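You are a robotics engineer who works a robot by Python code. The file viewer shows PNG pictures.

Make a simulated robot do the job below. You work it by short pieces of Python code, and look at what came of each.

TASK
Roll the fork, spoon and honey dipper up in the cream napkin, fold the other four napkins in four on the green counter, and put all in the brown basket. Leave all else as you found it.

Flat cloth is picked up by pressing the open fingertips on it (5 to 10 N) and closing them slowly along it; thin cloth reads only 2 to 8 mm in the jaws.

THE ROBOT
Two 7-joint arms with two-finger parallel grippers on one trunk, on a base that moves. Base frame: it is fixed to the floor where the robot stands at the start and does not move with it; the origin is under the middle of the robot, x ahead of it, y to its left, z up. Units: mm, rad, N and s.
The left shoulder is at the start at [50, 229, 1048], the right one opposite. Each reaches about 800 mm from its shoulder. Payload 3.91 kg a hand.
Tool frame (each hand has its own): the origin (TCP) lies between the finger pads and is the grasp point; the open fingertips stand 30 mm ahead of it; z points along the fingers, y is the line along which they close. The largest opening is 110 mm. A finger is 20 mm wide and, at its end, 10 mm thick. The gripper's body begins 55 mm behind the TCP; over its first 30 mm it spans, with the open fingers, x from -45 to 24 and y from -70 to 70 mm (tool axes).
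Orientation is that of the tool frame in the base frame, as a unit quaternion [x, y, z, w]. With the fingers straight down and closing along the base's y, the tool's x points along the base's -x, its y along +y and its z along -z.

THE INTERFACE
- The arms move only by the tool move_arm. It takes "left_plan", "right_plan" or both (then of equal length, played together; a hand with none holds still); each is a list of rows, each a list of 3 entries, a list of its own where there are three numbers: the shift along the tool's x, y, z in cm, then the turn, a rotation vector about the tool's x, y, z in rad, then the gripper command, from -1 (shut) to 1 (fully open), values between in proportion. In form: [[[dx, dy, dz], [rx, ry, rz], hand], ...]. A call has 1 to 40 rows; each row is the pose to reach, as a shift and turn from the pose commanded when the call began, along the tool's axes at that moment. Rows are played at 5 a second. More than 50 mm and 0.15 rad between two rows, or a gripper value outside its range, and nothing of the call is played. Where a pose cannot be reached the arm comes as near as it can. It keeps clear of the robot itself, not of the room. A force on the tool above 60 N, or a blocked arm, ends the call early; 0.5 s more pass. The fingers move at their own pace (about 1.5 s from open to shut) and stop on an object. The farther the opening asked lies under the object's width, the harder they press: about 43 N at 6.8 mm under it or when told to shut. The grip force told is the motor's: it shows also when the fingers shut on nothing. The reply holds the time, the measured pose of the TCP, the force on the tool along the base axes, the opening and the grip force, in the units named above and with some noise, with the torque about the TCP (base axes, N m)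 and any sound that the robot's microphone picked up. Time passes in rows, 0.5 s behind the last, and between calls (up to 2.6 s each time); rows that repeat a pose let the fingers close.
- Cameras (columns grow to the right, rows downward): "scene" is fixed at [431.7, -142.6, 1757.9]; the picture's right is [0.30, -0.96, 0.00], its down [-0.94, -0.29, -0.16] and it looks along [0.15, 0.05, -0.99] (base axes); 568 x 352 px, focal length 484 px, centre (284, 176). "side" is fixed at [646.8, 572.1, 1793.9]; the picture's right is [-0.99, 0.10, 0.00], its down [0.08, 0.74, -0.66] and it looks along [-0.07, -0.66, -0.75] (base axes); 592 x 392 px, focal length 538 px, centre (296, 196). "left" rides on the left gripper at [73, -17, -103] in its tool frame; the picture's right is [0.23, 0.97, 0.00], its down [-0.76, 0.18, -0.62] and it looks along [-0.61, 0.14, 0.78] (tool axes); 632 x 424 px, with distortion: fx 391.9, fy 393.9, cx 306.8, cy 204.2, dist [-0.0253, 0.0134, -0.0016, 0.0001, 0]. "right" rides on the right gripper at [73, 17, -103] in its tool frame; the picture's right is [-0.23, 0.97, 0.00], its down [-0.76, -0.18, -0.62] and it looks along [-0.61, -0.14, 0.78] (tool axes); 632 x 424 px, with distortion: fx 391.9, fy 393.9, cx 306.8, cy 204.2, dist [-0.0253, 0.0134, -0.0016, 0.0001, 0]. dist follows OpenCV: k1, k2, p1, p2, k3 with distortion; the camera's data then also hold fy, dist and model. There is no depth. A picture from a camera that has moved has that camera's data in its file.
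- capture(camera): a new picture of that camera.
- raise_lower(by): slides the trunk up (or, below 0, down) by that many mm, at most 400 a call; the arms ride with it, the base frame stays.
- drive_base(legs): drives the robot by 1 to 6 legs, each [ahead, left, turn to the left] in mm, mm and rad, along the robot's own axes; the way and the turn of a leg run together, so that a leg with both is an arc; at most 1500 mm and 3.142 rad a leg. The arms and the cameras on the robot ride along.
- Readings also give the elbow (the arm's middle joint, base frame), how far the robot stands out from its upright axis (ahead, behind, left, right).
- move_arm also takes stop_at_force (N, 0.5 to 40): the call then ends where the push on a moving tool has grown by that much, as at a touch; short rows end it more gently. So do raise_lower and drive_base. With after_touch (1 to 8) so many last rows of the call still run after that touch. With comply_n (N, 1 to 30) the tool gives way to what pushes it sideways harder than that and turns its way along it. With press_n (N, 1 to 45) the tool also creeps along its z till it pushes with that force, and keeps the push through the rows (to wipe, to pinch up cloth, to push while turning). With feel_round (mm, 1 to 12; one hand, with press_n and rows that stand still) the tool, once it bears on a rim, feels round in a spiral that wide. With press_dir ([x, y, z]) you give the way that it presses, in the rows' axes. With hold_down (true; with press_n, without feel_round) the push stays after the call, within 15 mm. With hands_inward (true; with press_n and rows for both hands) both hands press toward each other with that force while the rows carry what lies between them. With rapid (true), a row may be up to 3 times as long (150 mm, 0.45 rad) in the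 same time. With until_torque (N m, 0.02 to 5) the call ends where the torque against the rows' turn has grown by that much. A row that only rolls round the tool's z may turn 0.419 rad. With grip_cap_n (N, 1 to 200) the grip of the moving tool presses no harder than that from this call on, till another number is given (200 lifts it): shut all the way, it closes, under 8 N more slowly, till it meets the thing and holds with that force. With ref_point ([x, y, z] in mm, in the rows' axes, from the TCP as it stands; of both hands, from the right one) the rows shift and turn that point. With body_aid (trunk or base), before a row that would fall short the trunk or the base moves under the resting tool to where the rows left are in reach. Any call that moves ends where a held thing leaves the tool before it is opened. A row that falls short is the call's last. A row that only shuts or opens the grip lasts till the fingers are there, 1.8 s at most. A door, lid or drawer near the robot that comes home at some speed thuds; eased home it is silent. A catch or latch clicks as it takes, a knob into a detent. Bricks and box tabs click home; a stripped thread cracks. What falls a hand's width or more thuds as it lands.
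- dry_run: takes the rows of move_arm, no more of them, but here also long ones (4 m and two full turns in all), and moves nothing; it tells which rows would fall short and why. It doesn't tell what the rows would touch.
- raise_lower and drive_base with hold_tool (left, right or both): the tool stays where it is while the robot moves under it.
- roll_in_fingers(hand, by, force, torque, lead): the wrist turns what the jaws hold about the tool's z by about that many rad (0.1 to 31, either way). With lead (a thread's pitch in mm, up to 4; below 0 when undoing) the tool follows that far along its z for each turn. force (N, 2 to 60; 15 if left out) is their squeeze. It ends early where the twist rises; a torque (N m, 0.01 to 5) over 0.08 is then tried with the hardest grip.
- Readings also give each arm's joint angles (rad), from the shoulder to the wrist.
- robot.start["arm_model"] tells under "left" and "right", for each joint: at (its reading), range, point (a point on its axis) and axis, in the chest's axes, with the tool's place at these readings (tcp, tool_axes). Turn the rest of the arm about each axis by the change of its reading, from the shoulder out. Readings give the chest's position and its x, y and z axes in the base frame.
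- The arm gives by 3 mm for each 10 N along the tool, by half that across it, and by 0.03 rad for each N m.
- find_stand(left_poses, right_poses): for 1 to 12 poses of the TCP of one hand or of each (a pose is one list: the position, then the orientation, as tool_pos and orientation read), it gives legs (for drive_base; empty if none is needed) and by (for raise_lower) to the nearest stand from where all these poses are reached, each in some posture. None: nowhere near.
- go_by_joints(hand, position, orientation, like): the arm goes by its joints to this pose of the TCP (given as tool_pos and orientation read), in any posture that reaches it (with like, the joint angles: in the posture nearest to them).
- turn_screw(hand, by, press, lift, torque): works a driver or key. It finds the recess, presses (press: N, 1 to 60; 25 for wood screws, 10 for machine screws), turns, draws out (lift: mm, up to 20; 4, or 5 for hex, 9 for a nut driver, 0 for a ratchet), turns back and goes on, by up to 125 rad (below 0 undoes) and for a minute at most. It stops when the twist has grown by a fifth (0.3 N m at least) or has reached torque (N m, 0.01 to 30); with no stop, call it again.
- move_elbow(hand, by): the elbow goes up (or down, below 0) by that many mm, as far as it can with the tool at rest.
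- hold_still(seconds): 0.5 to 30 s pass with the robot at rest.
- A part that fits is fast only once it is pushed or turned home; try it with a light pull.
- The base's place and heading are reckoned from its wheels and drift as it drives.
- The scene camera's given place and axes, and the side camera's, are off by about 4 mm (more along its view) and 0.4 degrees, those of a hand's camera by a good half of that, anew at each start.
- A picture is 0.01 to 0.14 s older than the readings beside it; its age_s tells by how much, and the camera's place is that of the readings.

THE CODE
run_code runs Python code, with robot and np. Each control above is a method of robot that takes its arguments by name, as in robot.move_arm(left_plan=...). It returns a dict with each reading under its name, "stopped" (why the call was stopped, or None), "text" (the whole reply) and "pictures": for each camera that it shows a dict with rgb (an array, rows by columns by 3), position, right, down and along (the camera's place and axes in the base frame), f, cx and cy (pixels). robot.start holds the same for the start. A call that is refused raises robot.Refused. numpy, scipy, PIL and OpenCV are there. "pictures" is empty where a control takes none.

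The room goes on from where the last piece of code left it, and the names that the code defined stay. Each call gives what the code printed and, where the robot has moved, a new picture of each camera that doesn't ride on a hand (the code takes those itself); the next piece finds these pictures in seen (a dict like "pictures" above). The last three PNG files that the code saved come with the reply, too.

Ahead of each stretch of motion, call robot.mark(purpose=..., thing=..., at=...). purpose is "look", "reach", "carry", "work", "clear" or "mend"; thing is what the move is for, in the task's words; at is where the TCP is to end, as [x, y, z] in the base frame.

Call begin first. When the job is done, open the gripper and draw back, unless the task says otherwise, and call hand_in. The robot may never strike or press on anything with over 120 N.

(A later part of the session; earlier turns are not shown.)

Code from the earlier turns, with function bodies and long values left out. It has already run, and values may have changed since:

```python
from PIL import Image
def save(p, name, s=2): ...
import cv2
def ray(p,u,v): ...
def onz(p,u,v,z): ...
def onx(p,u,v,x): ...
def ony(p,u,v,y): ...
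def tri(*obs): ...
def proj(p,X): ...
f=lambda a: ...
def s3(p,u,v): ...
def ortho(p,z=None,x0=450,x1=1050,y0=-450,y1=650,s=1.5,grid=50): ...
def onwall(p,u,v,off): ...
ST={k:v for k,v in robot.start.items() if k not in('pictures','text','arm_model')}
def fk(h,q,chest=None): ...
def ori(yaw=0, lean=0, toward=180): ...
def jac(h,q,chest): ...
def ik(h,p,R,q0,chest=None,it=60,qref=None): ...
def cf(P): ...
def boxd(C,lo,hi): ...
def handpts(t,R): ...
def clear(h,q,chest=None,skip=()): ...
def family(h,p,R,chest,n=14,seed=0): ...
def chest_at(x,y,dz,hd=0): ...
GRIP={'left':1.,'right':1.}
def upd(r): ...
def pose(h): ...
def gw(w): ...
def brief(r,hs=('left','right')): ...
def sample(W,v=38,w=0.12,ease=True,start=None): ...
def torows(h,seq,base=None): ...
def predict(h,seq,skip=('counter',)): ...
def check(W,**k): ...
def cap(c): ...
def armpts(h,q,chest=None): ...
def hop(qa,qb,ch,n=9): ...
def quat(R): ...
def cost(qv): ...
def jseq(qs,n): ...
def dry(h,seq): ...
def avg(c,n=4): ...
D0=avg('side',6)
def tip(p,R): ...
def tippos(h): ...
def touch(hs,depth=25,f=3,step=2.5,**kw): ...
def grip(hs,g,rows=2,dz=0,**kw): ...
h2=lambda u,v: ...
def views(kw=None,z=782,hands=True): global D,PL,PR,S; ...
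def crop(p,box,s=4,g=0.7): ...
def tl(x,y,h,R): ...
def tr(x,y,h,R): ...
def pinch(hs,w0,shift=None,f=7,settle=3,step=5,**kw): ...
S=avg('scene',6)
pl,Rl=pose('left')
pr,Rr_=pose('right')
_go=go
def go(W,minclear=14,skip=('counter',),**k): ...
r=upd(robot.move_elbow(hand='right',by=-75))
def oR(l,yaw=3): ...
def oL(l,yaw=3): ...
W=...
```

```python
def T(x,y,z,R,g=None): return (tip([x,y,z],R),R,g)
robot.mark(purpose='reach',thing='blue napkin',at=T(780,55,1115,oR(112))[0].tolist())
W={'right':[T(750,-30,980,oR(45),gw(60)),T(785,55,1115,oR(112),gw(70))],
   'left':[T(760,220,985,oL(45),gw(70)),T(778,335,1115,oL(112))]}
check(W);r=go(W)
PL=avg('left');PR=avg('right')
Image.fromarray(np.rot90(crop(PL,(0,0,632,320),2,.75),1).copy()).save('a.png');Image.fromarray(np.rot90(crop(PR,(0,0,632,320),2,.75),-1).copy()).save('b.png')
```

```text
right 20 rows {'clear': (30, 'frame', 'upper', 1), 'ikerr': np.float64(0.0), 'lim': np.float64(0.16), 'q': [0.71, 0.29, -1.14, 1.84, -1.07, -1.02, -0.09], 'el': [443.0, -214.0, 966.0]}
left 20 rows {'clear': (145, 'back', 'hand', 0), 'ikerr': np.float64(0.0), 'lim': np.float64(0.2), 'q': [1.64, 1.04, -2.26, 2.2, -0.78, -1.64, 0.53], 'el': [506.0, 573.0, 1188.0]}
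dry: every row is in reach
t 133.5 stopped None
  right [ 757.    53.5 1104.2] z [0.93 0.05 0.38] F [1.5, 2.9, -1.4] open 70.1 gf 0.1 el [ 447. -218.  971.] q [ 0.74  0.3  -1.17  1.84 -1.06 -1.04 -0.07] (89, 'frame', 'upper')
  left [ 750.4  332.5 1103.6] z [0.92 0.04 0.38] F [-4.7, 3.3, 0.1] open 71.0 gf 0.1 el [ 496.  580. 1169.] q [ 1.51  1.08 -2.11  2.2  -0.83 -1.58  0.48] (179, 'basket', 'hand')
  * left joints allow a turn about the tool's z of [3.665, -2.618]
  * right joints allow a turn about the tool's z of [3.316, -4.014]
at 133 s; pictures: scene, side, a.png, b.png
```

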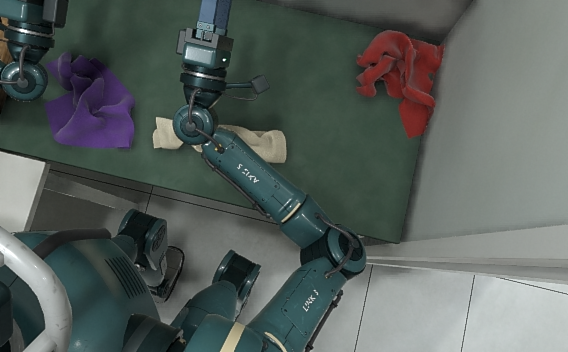

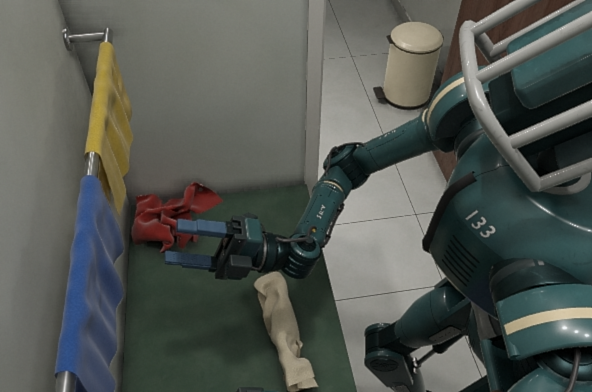

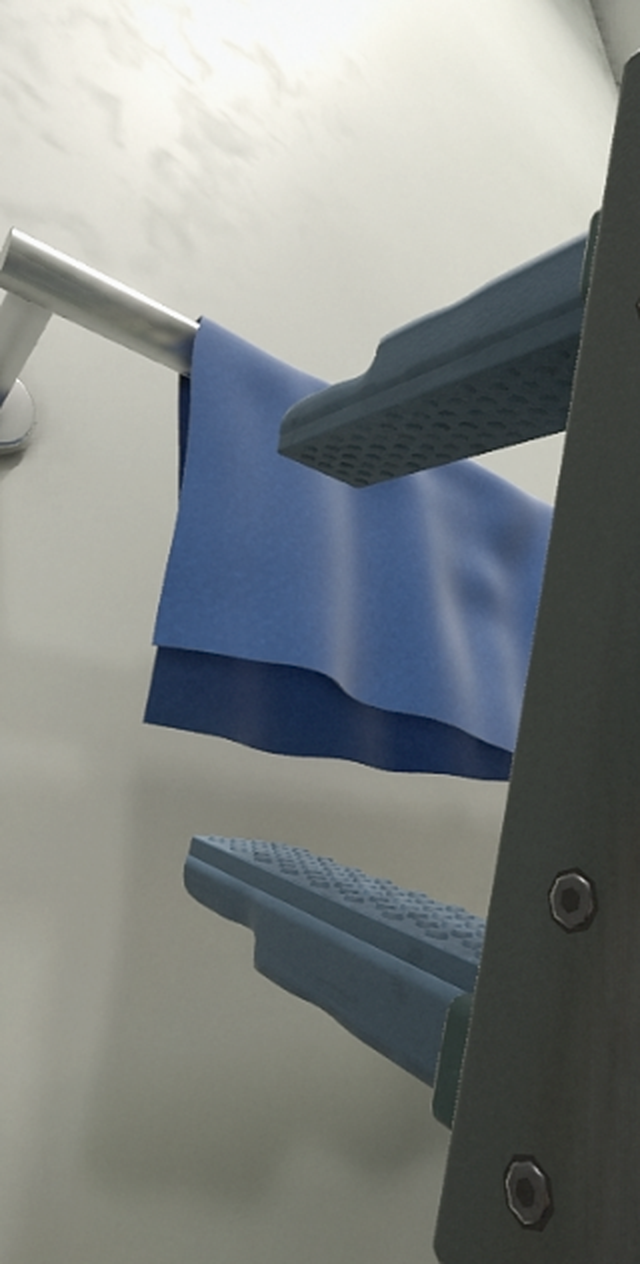

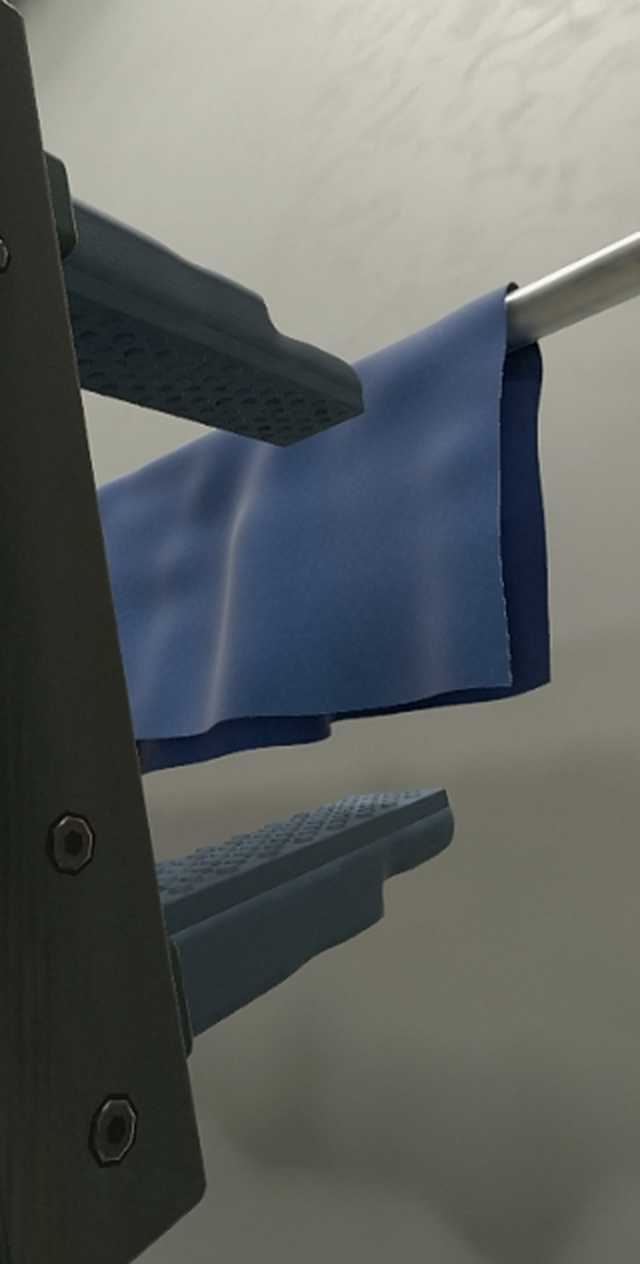

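```python
def lp(c,r,P=None): return (P or PL,(1263-r+.5)/2-.5,(c+.5)/2-.5)
def rp(c,r,P=None): return (P or PR,(r+.5)/2-.5,(639-c+.5)/2-.5)
def dp(u,v): return (D0,40+u/4-.5,10+v/4-.5)
print('top left',tri(lp(200,317),dp(105,1443)),'top right',tri(rp(512,284),dp(200,661)))
for nm,o in [('Lfront',lp(152,644)),('Lback',lp(144,722)),('Rfront',rp(511,685)),('Rback',rp(549,682))]:
    print(nm,[onx(*o,x).round().tolist() for x in(830,845,860,875,890)])
print('wave',tri(lp(345,695),dp(305,1360)))
D=avg('side');Image.fromarray(crop(D,(40,160,160,392),6,.8)).save('a.png')
im=np.array(Image.open('a.png'))
for o,col in[(lp(152,644),(255,0,0)),(rp(511,685),(0,255,0)),(rp(549,682),(255,255,0)),(lp(144,722),(255,0,255))]:
    for x in range(820,900,10):
        u,v=proj(D,onx(*o,x))[0];c=(int((u-40+.5)*6),int((v-160+.5)*6));cv2.circle(im,c,3,col,-1);cv2.putText(im,str(x),c,0,.4,col,1)
Image.fromarray(im).save('a.png')
```

```text
top left (array([ 851.1,  324.5, 1278.2]), [0.2, 0.2]) top right (array([ 869.6,   48.8, 1273.8]), [0.8, 0.8])
Lfront [[830.0, 340.0, 1136.0], [845.0, 335.0, 1144.0], [860.0, 330.0, 1151.0], [875.0, 325.0, 1159.0], [890.0, 319.0, 1167.0]]
Lback [[830.0, 341.0, 1116.0], [845.0, 336.0, 1121.0], [860.0, 331.0, 1127.0], [875.0, 325.0, 1133.0], [890.0, 320.0, 1139.0]]
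Rfront [[830.0, 45.0, 1113.0], [845.0, 51.0, 1119.0], [860.0, 58.0, 1125.0], [875.0, 65.0, 1131.0], [890.0, 71.0, 1137.0]]
Rback [[830.0, 36.0, 1112.0], [845.0, 42.0, 1118.0], [860.0, 48.0, 1124.0], [875.0, 54.0, 1130.0], [890.0, 60.0, 1136.0]]
wave (array([ 850.9,  253.6, 1150.5]), [13.9, 13.9])
at 133 s; pictures: a.png
```

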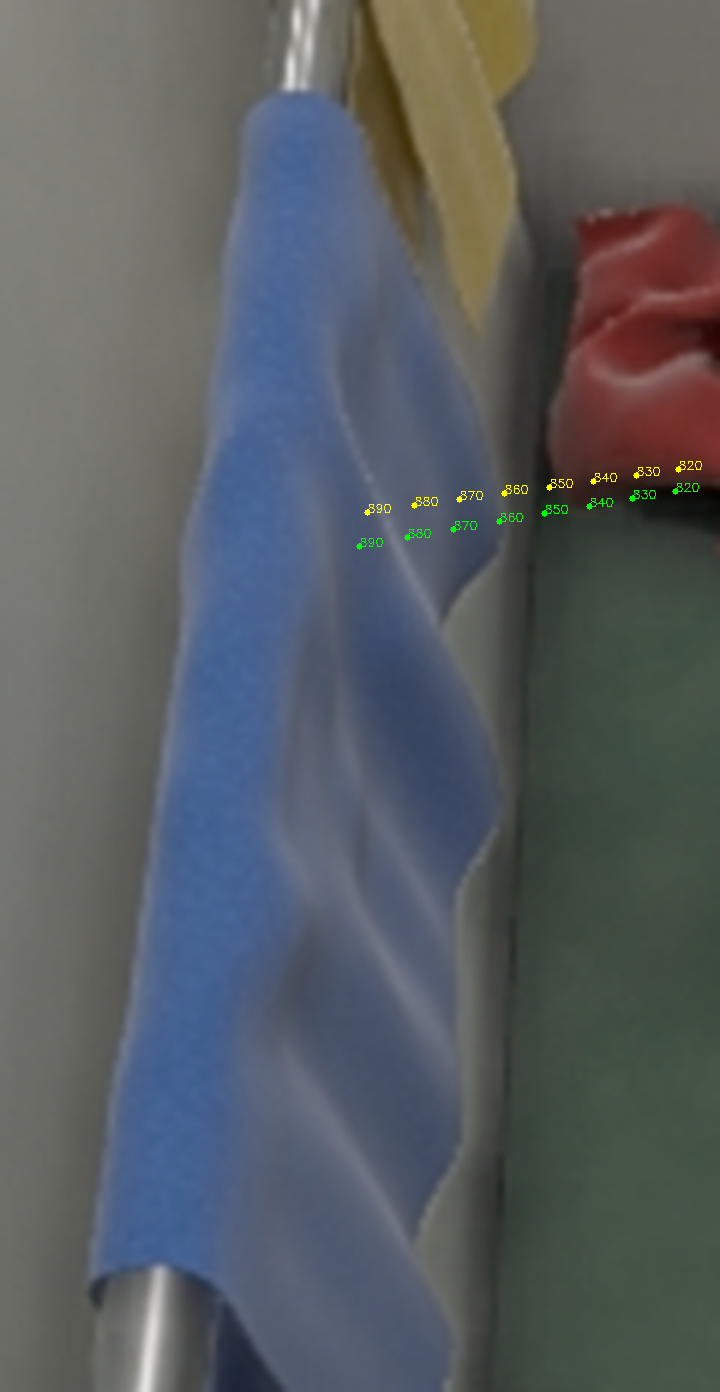

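```python
def railx(y): return 851.1+(324.5-y)*(18.5/275.7)
RAILZ=1266.
def railpose(y,R,depth,off=0,g=None):
    n=R[:,1]*np.sign(R[2,1])
    t=np.array([railx(y),y,RAILZ])+depth*R[:,2]+off*n
    return (tip(t,R),R,g)
LE=36
robot.mark(purpose='reach',thing='blue napkin',at=railpose(70,oR(LE),12)[0].tolist())
W={'right':[T(790,62,1240,oR(80),gw(55)),railpose(70,oR(LE),-45,0,gw(46))],
   'left':[T(785,320,1240,oL(80),gw(55)),railpose(303,oL(LE),-45,0,gw(46))]}
S_=check(W)
W2={'right':W['right']+[railpose(70,oR(LE),14),railpose(70,oR(LE),-30),T(800,70,1420,oR(60))],'left':W['left']+[railpose(303,oL(LE),28),railpose(303,oL(LE),-30),T(785,303,1420,oL(60))]}
S_=check(W2)
```

```text
right 13 rows {'clear': (84, 'back', 'hand', 12), 'ikerr': np.float64(0.1), 'lim': np.float64(0.11), 'q': [1.78, -0.25, -0.51, 0.8, 0.48, -1.86, -1.11], 'el': [545.0, -68.0, 1268.0]}
left 13 rows {'clear': (86, 'back', 'hand', 12), 'ikerr': np.float64(0.1), 'lim': np.float64(0.12), 'q': [2.24, 0.71, -1.62, 1.41, 1.53, -1.63, -0.73], 'el': [522.0, 497.0, 1342.0]}
dry: every row is in reach
right 20 rows {'clear': (33, 'rail', 'hand', 13), 'ikerr': np.float64(0.1), 'lim': np.float64(0.12), 'q': [1.81, -0.18, -0.52, 1.19, 0.39, -1.84, -1.03], 'el': [545.0, -89.0, 1277.0]}
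left 20 rows {'clear': (21, 'rail', 'hand', 13), 'ikerr': np.float64(0.1), 'lim': np.float64(0.12), 'q': [2.43, 0.78, -1.56, 1.62, 1.33, -1.57, -0.63], 'el': [482.0, 519.0, 1366.0]}
dry: every row is in reach
at 133 s; pictures: scene, side
```

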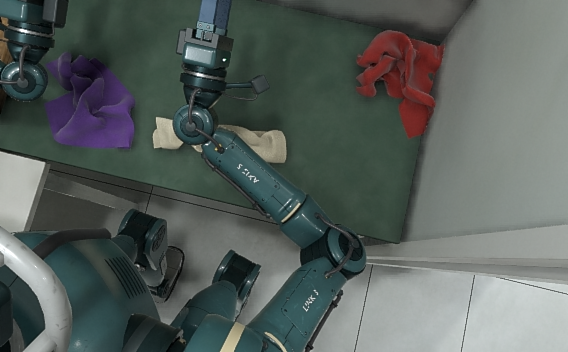

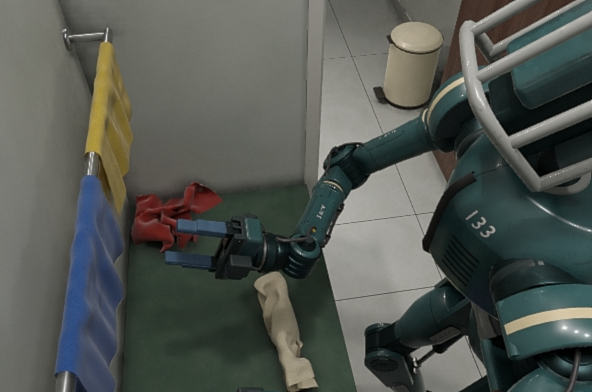

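```python
r=go(W)
PL=avg('left');PR=avg('right')
def upright(P,h,g=.75,s=2,marks=()):
    a=crop(P,(0,0,632,320),s,g)
    for X,col in marks:
        for u,v in proj(P,X): cv2.circle(a,(int((u+.5)*s),int((v+.5)*s)),3,col,-1)
    return np.rot90(a,1 if h=='left' else -1).copy()
def fing(h):
    p,R=pose(h);w=ST[h+'_opening'];return [p+R@[x,y,30] for y in(-w/2,w/2) for x in(10,-10)]
rl=[[railx(y),y,RAILZ] for y in range(-20,420,20)]
Image.fromarray(np.concatenate([upright(PL,'left',marks=[(rl,(255,0,0)),(fing('left'),(0,255,0))]),upright(PR,'right',marks=[(rl,(255,0,0)),(fing('right'),(0,255,0))])],1)).save('a.png')
```

```text
t 136.6 stopped None
  right [ 824.1   67.8 1327.2] z [ 0.58  0.03 -0.81] F [0.6, 1.5, 0.3] open 47.1 gf 0.1 el [ 543.  -80. 1278.] q [ 1.82 -0.2  -0.64  0.79  0.64 -1.83 -1.06] (83, 'back', 'hand')
  left [ 808.5  300.8 1327.3] z [ 0.58  0.03 -0.81] F [-1.4, 1.0, 0.2] open 46.2 gf 0.1 el [ 524.  496. 1339.] q [ 2.22  0.7  -1.6   1.4   1.52 -1.64 -0.73] (86, 'back', 'hand')
  * left joints allow a turn about the tool's z of [2.269, -3.665]
  * right joints allow a turn about the tool's z of [4.189, -2.094]
at 137 s; pictures: scene, side, a.png
```

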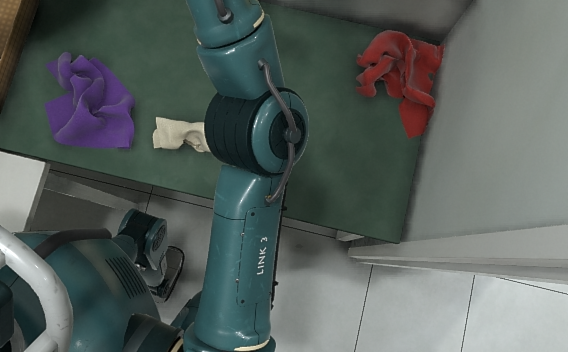

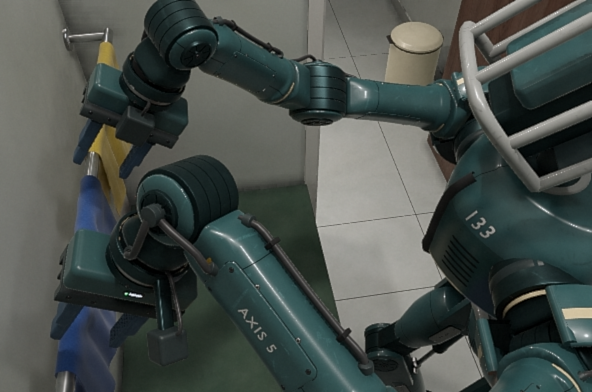

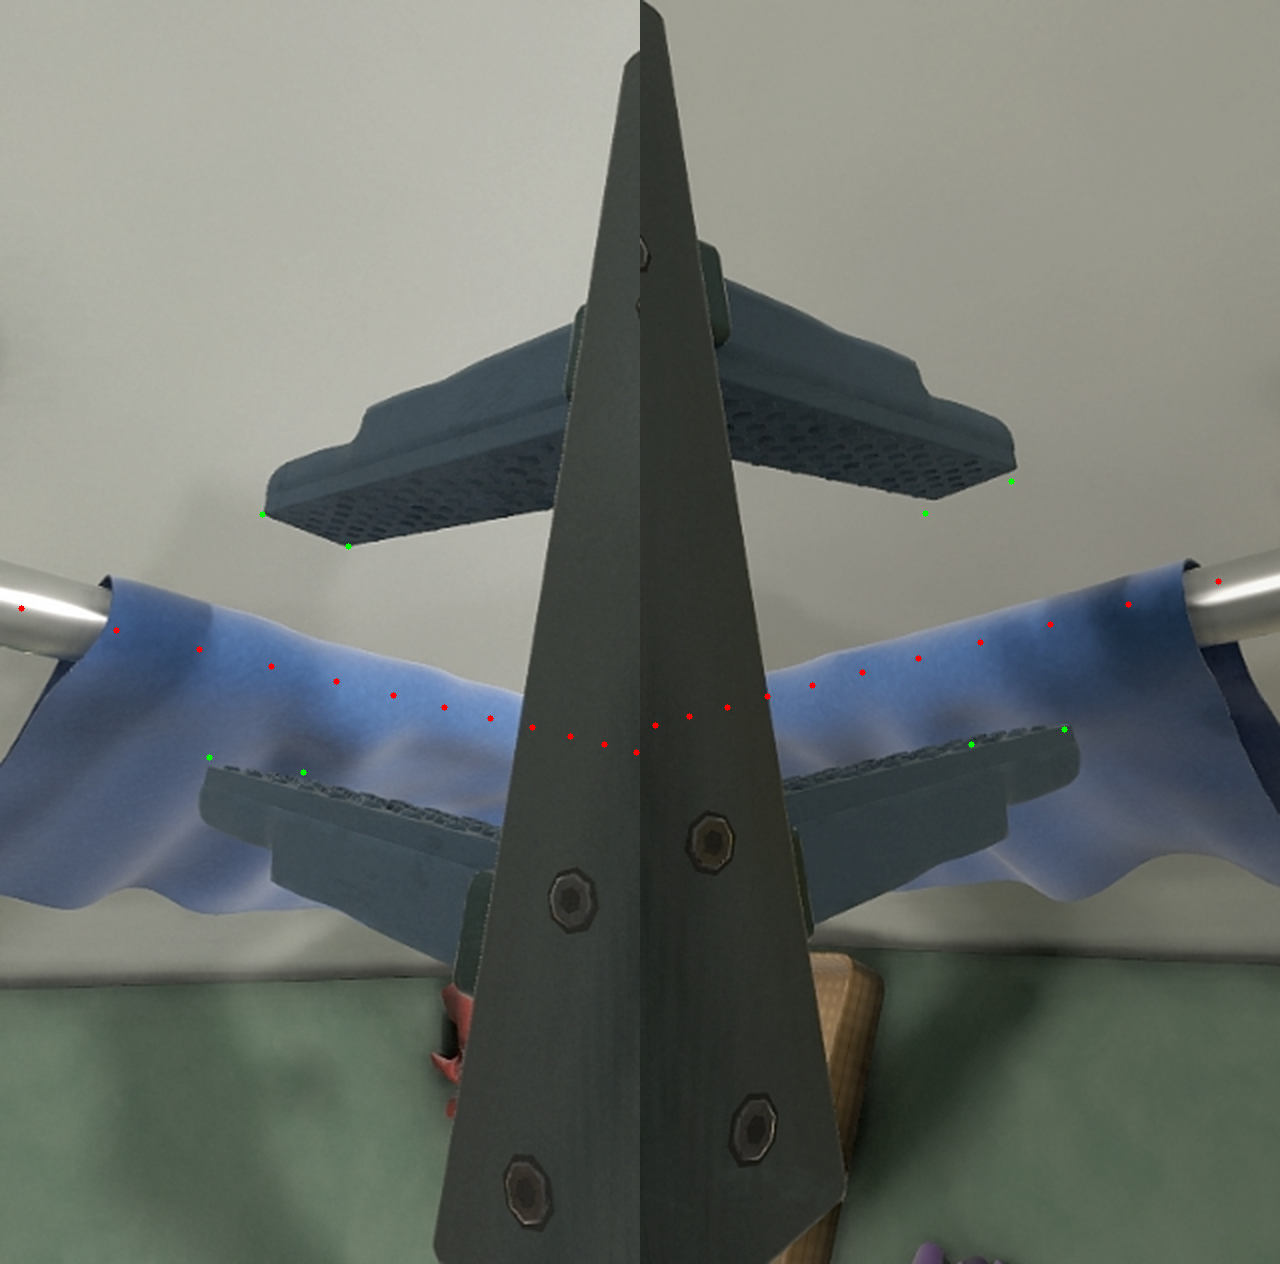

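```python
r=go({'right':[railpose(70,oR(LE),16,-6)],'left':[railpose(303,oL(LE),27,-4)]},v=16,skip=('counter','rail'))
f0={h:np.array(ST[h+'_force']) for h in('left','right')}
r=go({'left':[railpose(303,oL(LE),27,-17)]},v=2,ease=False,stop_at_force=2,skip=('counter','rail'))
p,R=pose('left');n=R[:,1]*np.sign(R[2,1]);offL=(tippos('left')-[railx(303),303,RAILZ])@n;print('off',offL,'F',(np.array(ST['left_force'])-f0['left'])@n)
PL=cap('left');PR=cap('right')
Image.fromarray(np.concatenate([upright(PL,'left'),upright(PR,'right')],1)[250:1000]).save('a.png')
```

```text
t 138.5 stopped None
  right [ 856.3   68.5 1273.6] z [ 0.59  0.03 -0.81] F [0.5, 1.5, 0.2] open 47.1 gf 0.1 el [ 552.  -81. 1246.] q [ 1.71 -0.2  -0.67  0.79  0.6  -1.72 -1.07] (31, 'rail', 'hand')
  left [ 847.6  303.4 1266.2] z [ 0.59  0.03 -0.81] F [-1.6, 1.0, 0.3] open 46.2 gf 0.0 el [ 538.  498. 1314.] q [ 2.11  0.72 -1.65  1.41  1.46 -1.5  -0.72] (23, 'rail', 'hand')
  * left joints allow a turn about the tool's z of [2.269, -3.665]
  * right joints allow a turn about the tool's z of [4.189, -2.094]
t 140.4 stopped stopped in row 7 (left hand): the force on the tool changed by as much as was asked; the commanded pose now lies on the row's line, as far along as the tool got
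  left [ 840.5  303.3 1260.7] z [ 0.59  0.03 -0.81] F [-0.6, 1.0, 1.2] open 46.2 gf 0.6 el [ 536.  503. 1311.] q [ 2.11  0.74 -1.65  1.45  1.45 -1.5  -0.7 ] (28, 'rail', 'hand')
  * left joints allow a turn about the tool's z of [2.269, -3.665]
  * stopped in row 7 (left hand) the force on the tool changed by as much as was asked; the commanded pose now lies on the row's line, as far along as the tool got
off -12.830547143669595 F 1.3365281665045026
at 141 s; pictures: scene, side, a.png
```

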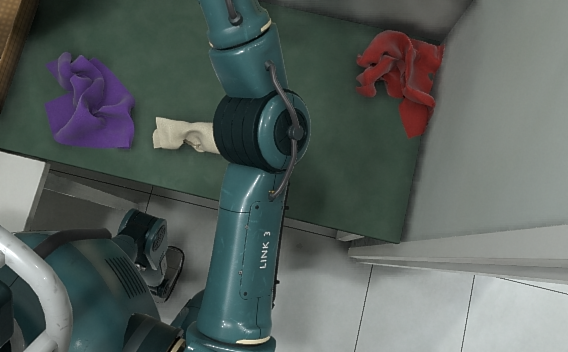

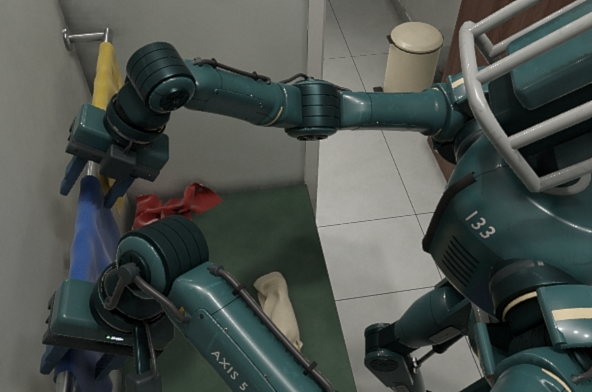

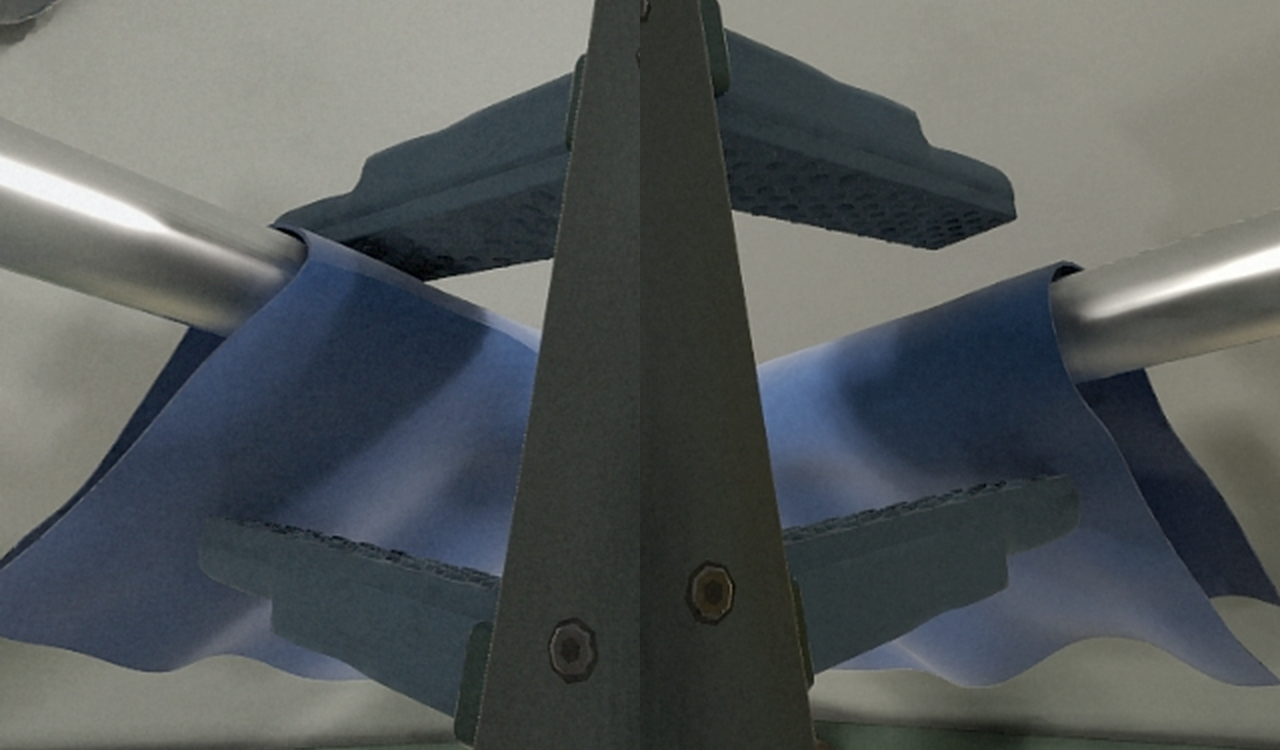

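```python
SK=('counter','rail')
robot.mark(purpose='work',thing='blue napkin',at=railpose(303,oL(LE),12,-1.5)[0].tolist())
r=go({'left':[railpose(303,oL(LE),13,-13.6)]},v=4,ease=False,skip=SK)
A=cap('left')
r=go({'left':[railpose(303,oL(LE),13,-1.5,gw(32))],'right':[railpose(70,oR(LE),15,-6,gw(32))]},v=6,skip=SK,quiet=True)
r=grip(['left','right'],-1,rows=2,grip_cap_n=9)
for h in f0:
    p,R=pose(h);n=R[:,1]*np.sign(R[2,1]);print(h,(np.array(ST[h+'_force'])-f0[h])@n)
PL=cap('left');PR=cap('right')
Image.fromarray(np.concatenate([upright(A,'left'),upright(PL,'left'),upright(PR,'right')],1)[250:1100]).save('a.png')
```

```text
t 141.9 stopped None
  left [ 832.3  301.1 1271.9] z [ 0.59  0.03 -0.81] F [1.5, 1.5, 1.8] open 46.5 gf 1.9 el [ 533.  504. 1316.] q [ 2.13  0.74 -1.64  1.47  1.46 -1.53 -0.7 ] (40, 'rail', 'hand')
  * left joints allow a turn about the tool's z of [2.269, -3.665]
t 144.6 stopped None
  left [ 842.   303.1 1280.2] z [ 0.59  0.03 -0.81] F [4.2, 1.8, 3.3] open 20.1 gf 10.8 el [ 537.  497. 1318.] q [ 2.13  0.72 -1.63  1.4   1.46 -1.53 -0.73] (36, 'rail', 'hand')
  right [ 855.2   69.1 1275.4] z [ 0.59  0.03 -0.81] F [0.9, 1.4, 1.6] open 21.1 gf 9.0 el [ 551.  -80. 1248.] q [ 1.72 -0.2  -0.67  0.78  0.6  -1.72 -1.07] (33, 'rail', 'hand')
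  * left_mean force [1.45, 1.34, 2.31]
  * right_mean force [0.87, 1.45, 0.98]
  * left joints allow a turn about the tool's z of [2.269, -3.665]
  * right joints allow a turn about the tool's z of [4.189, -2.094]
left 6.481119996960659
right 1.1401611524600244
at 145 s; pictures: scene, side, a.png
```

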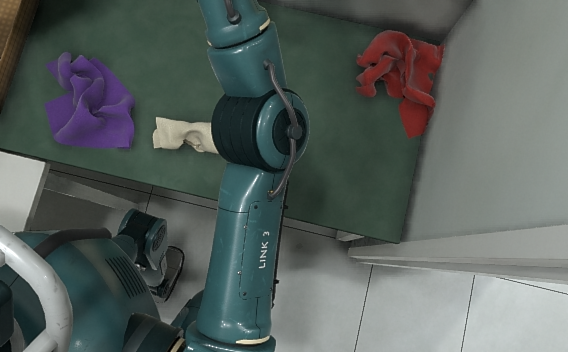

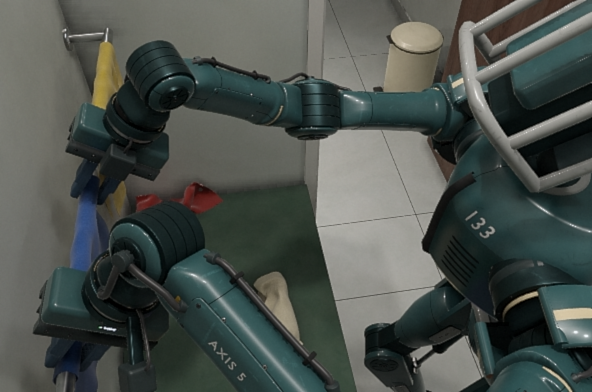

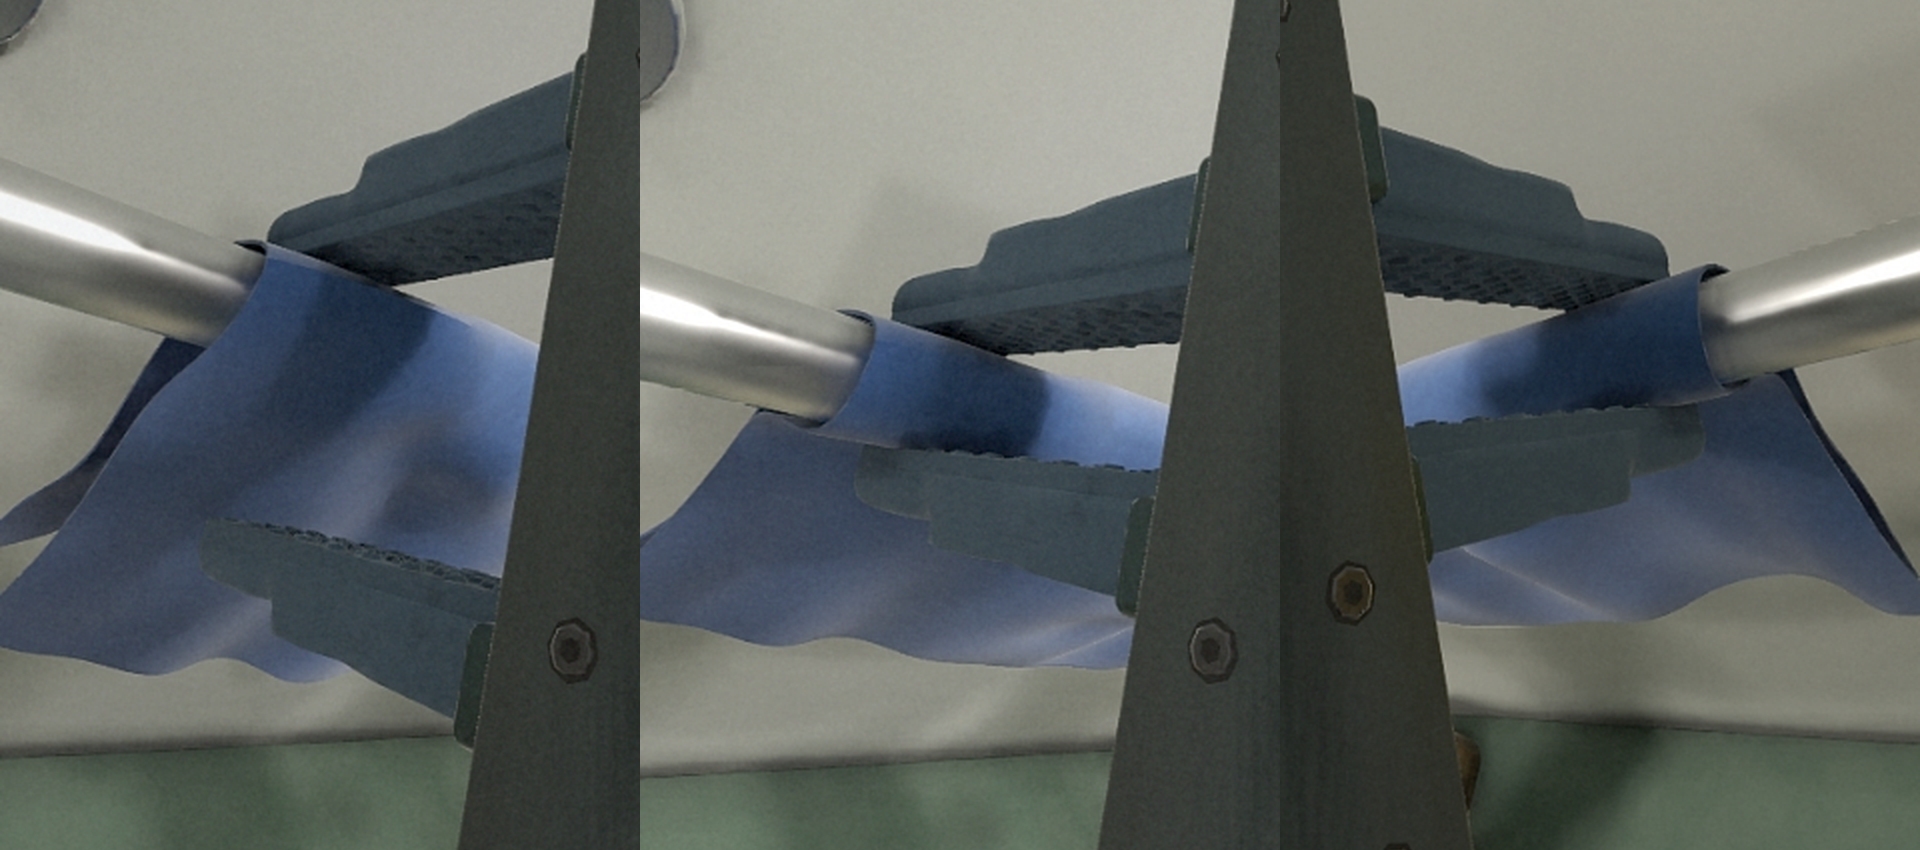

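```python
robot.mark(purpose='work',thing='blue napkin',at=railpose(303,oL(LE),-14,-0.5)[0].tolist())
r=go({'left':[railpose(303,oL(LE),-2,-0.5),railpose(303,oL(LE),-14,-0.5)],'right':[railpose(70,oR(LE),0,-5.8),railpose(70,oR(LE),-12,-5.8)]},v=[3.5,2],ease=False,skip=SK,hold=2)
PL=cap('left');PR=cap('right')
Image.fromarray(np.concatenate([upright(PL,'left'),upright(PR,'right')],1)[250:1100]).save('a.png')
```

```text
t 147.3 stopped stopped in row 9 (right hand): the held thing left the tool; the commanded pose is now the measured one
  left [ 826.5  300.5 1297.8] z [ 0.58  0.03 -0.81] F [-1.9, 0.7, 2.5] open 5.9 gf 5.1 el [ 532.  497. 1326.] q [ 2.16  0.71 -1.61  1.41  1.48 -1.58 -0.73] (60, 'rail', 'hand')
  right [ 839.4   69.  1293.2] z [ 0.59  0.03 -0.81] F [0.5, 1.6, 0.0] open 0.0 gf 10.7 el [ 550.  -83. 1253.] q [ 1.74 -0.2  -0.66  0.83  0.61 -1.78 -1.06] (57, 'rail', 'hand')
  * left joints allow a turn about the tool's z of [2.269, -3.665]
  * right joints allow a turn about the tool's z of [4.189, -2.094]
  * stopped in row 9 (right hand) the held thing left the tool; the commanded pose is now the measured one
at 148 s; pictures: scene, side, a.png
```

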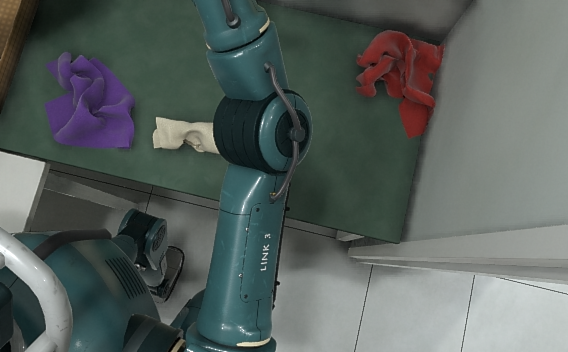

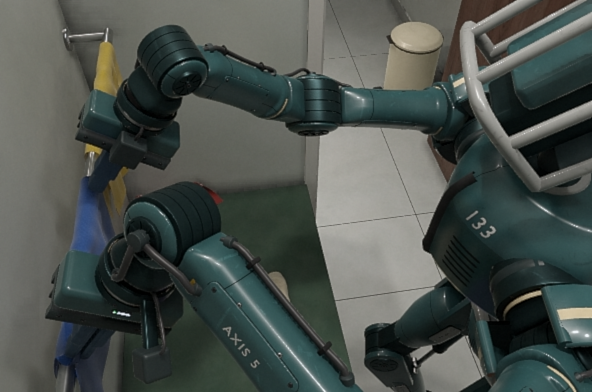

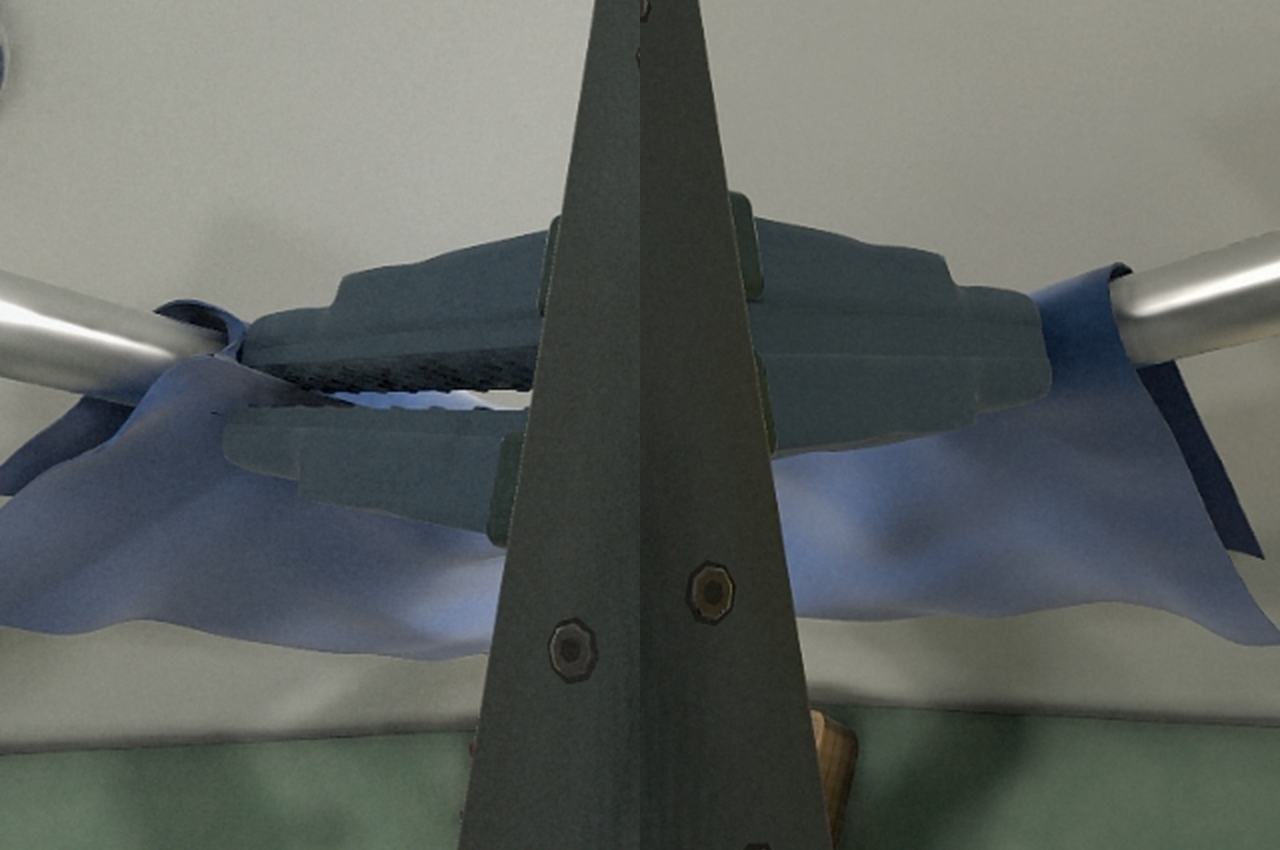

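```python
GRIP['left']=-1;GRIP['right']=-1
robot.mark(purpose='mend',thing='blue napkin',at=T(822,303,1250,oL(50))[0].tolist())
print(tippos('left'))
r=go({'left':[T(832,303,1279,oL(38)),T(820,303,1262,oL(44)),T(820,303,1240,oL(52))]},v=7,skip=SK,grip_cap_n=200)
PL=cap('left');PR=cap('right')
Image.fromarray(np.concatenate([upright(PL,'left'),upright(PR,'right')],1)[250:1100]).save('a.png')
```

```text
[ 844.0432472   301.51008484 1273.4851032 ]
t 150.5 stopped None
  left [ 797.3  302.3 1258.1] z [ 0.79  0.04 -0.62] F [-2.4, 1.6, 0.3] open 2.2 gf 42.7 el [ 507.  548. 1292.] q [ 2.12  0.92 -1.63  1.88  1.18 -1.43 -0.44] (60, 'rail', 'hand')
  * left joints allow a turn about the tool's z of [2.618, -3.491]
at 151 s; pictures: scene, side, a.png
```

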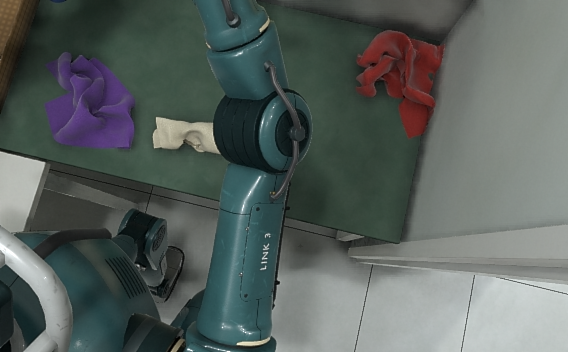

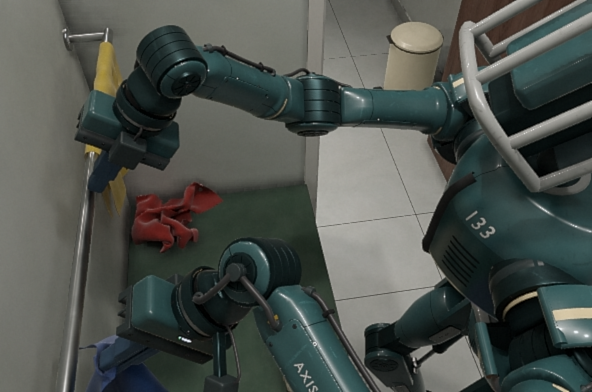

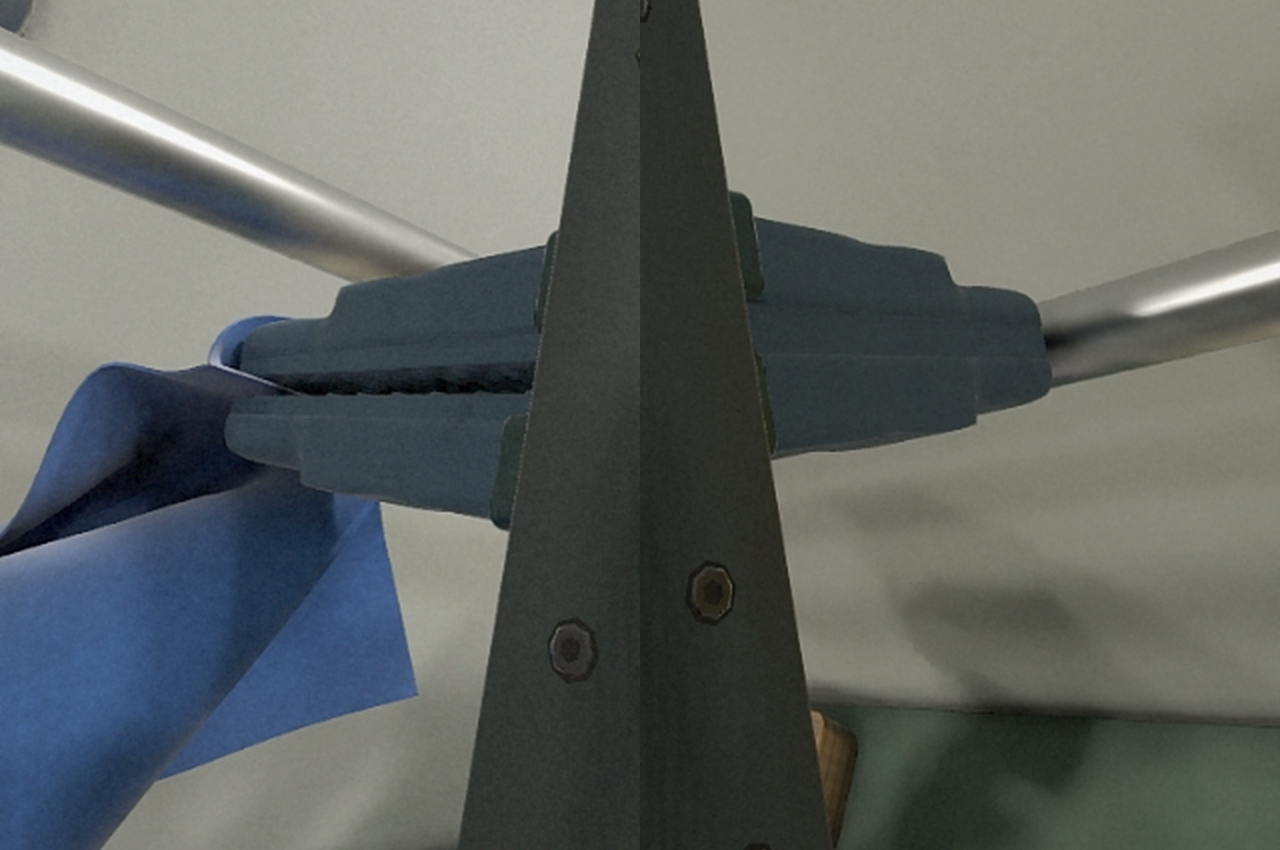

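```python
def oz(az,el,cam):
    # tool z at azimuth az, elevation el (deg); cam = rough direction of the camera side (tool +x)
    a,e=np.radians([az,el]);z=np.array([np.cos(a)*np.cos(e),np.sin(a)*np.cos(e),np.sin(e)])
    x=np.array(cam,float);x=x-z*(x@z);x/=np.linalg.norm(x);return np.stack([x,np.cross(z,x),z],1)
DOWN=[0,0,-1]
Rq=oz(62,-12,DOWN)
W={'right':[T(770,40,1270,oR(50,8),gw(30)),T(740,20,1120,oz(35,-28,[0.3,-0.7,-0.6]),gw(60)),T(690,35,935,Rq,gw(70))],
   'left':[T(790,303,1262,oL(52)),T(770,250,1280,oL(52)),T(760,190,1280,oL(52))]}
S_=check(W)
for h in S_:
    q=np.array(ST[h+'_joint angles'])
    for i,(p,R,g) in enumerate(S_[h]):
        q,e=ik(h,p,R,q)
        if i%3==2: print('   ',h,q.round(2),fk(h,q)[2][3].round(),clear(h,q))
```

```text
right 17 rows {'clear': (75, 'rail', 'hand', 0), 'ikerr': np.float64(0.0), 'lim': np.float64(0.04), 'q': [0.13, 0.12, -0.11, 1.85, 1.3, -1.19, -1.04], 'el': [304.0, -161.0, 885.0]}
left 17 rows {'clear': (69, 'rail', 'hand', 0), 'ikerr': np.float64(0.0), 'lim': np.float64(0.38), 'q': [2.22, 0.61, -1.57, 1.87, 1.29, -1.63, -0.19], 'el': [535.0, 470.0, 1349.0]}
dry: every row is in reach
    right [ 1.48  0.03 -0.64  1.64  0.6  -1.97 -0.9 ] [ 557. -155. 1174.] (123, 'rail', 'hand')
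    right [ 1.12  0.14 -0.48  1.96  0.65 -1.83 -0.79] [ 528. -187. 1070.] (112, 'frame', 'upper')
    right [ 0.66  0.2  -0.35  2.12  0.7  -1.5  -0.79] [ 443. -199.  959.] (108, 'frame', 'upper')
    right [ 0.38  0.19 -0.23  2.07  0.91 -1.32 -0.84] [ 373. -187.  911.] (132, 'counter', 'upper')
    right [ 0.18  0.15 -0.14  1.92  1.19 -1.2  -0.98] [ 318. -169.  889.] (116, 'counter', 'hand')
    left [ 2.18  0.94 -1.6   1.94  1.24 -1.51 -0.43] [ 497.  552. 1301.] (97, 'rail', 'hand')
    left [ 2.21  0.87 -1.58  1.94  1.27 -1.56 -0.37] [ 504.  538. 1316.] (118, 'rail', 'hand')
    left [ 2.22  0.77 -1.57  1.92  1.29 -1.59 -0.3 ] [ 517.  513. 1331.] (129, 'rail', 'hand')
    left [ 2.22  0.7  -1.57  1.91  1.29 -1.61 -0.24] [ 525.  494. 1340.] (134, 'rail', 'hand')
    left [ 2.22  0.63 -1.57  1.88  1.29 -1.63 -0.2 ] [ 533.  476. 1347.] (137, 'rail', 'hand')
at 154 s; pictures: scene, side
```

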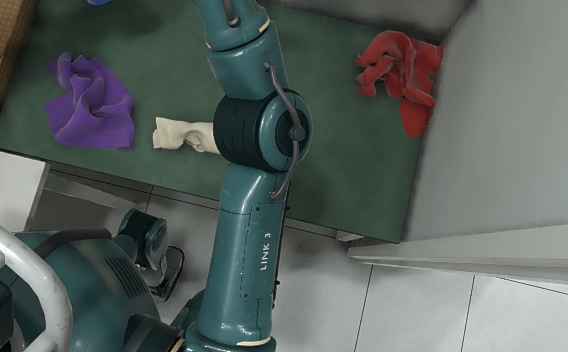

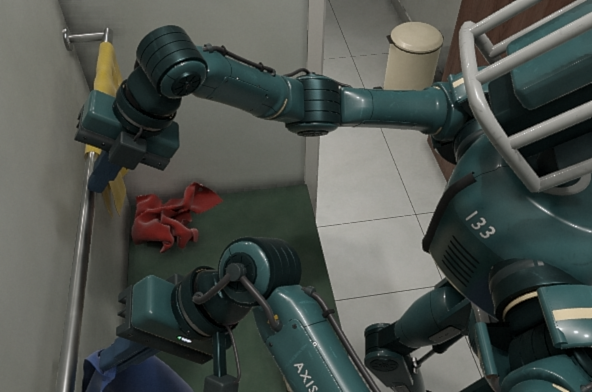

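```python
robot.mark(purpose='reach',thing='blue napkin',at=W['right'][-1][0].tolist())
r=go(W)
def look3(sbox=(60,0,360,220),dbox=(100,200,400,392),hand='right'):
    global PL,PR,S,D
    S=avg('scene',3);D=avg('side',3);PL=avg('left',2);PR=avg('right',2)
    a=crop(S,sbox,3,.8);b=crop(D,dbox,3,.7);H=max(a.shape[0],b.shape[0])
    pad=lambda x:np.pad(x,((0,H-x.shape[0]),(0,0),(0,0)))
    Image.fromarray(np.concatenate([pad(a),pad(b)],1)).save('a.png')
    Image.fromarray(crop(PR if hand=='right' else PL,(0,0,632,320),2,.7)).save('b.png')
look3()
```

```text
t 157.8 stopped None
  right [676.7   9.7 941. ] z [ 0.46  0.86 -0.2 ] F [0.4, 3.0, 1.4] open 68.8 gf 0.1 el [ 314. -257.  918.] q [ 0.23  0.46 -0.42  1.84  1.53 -0.83 -0.98] (111, 'frame', 'fore')
  left [ 735.8  188.6 1298. ] z [ 0.78  0.04 -0.62] F [-2.2, 1.7, 0.2] open 2.2 gf 43.1 el [ 532.  470. 1352.] q [ 2.24  0.61 -1.59  1.87  1.31 -1.62 -0.19] (137, 'rail', 'hand')
  * left joints allow a turn about the tool's z of [2.793, -3.316]
  * right joints allow a turn about the tool's z of [4.014, -1.92]
at 159 s; pictures: scene, side, a.png, b.png
```

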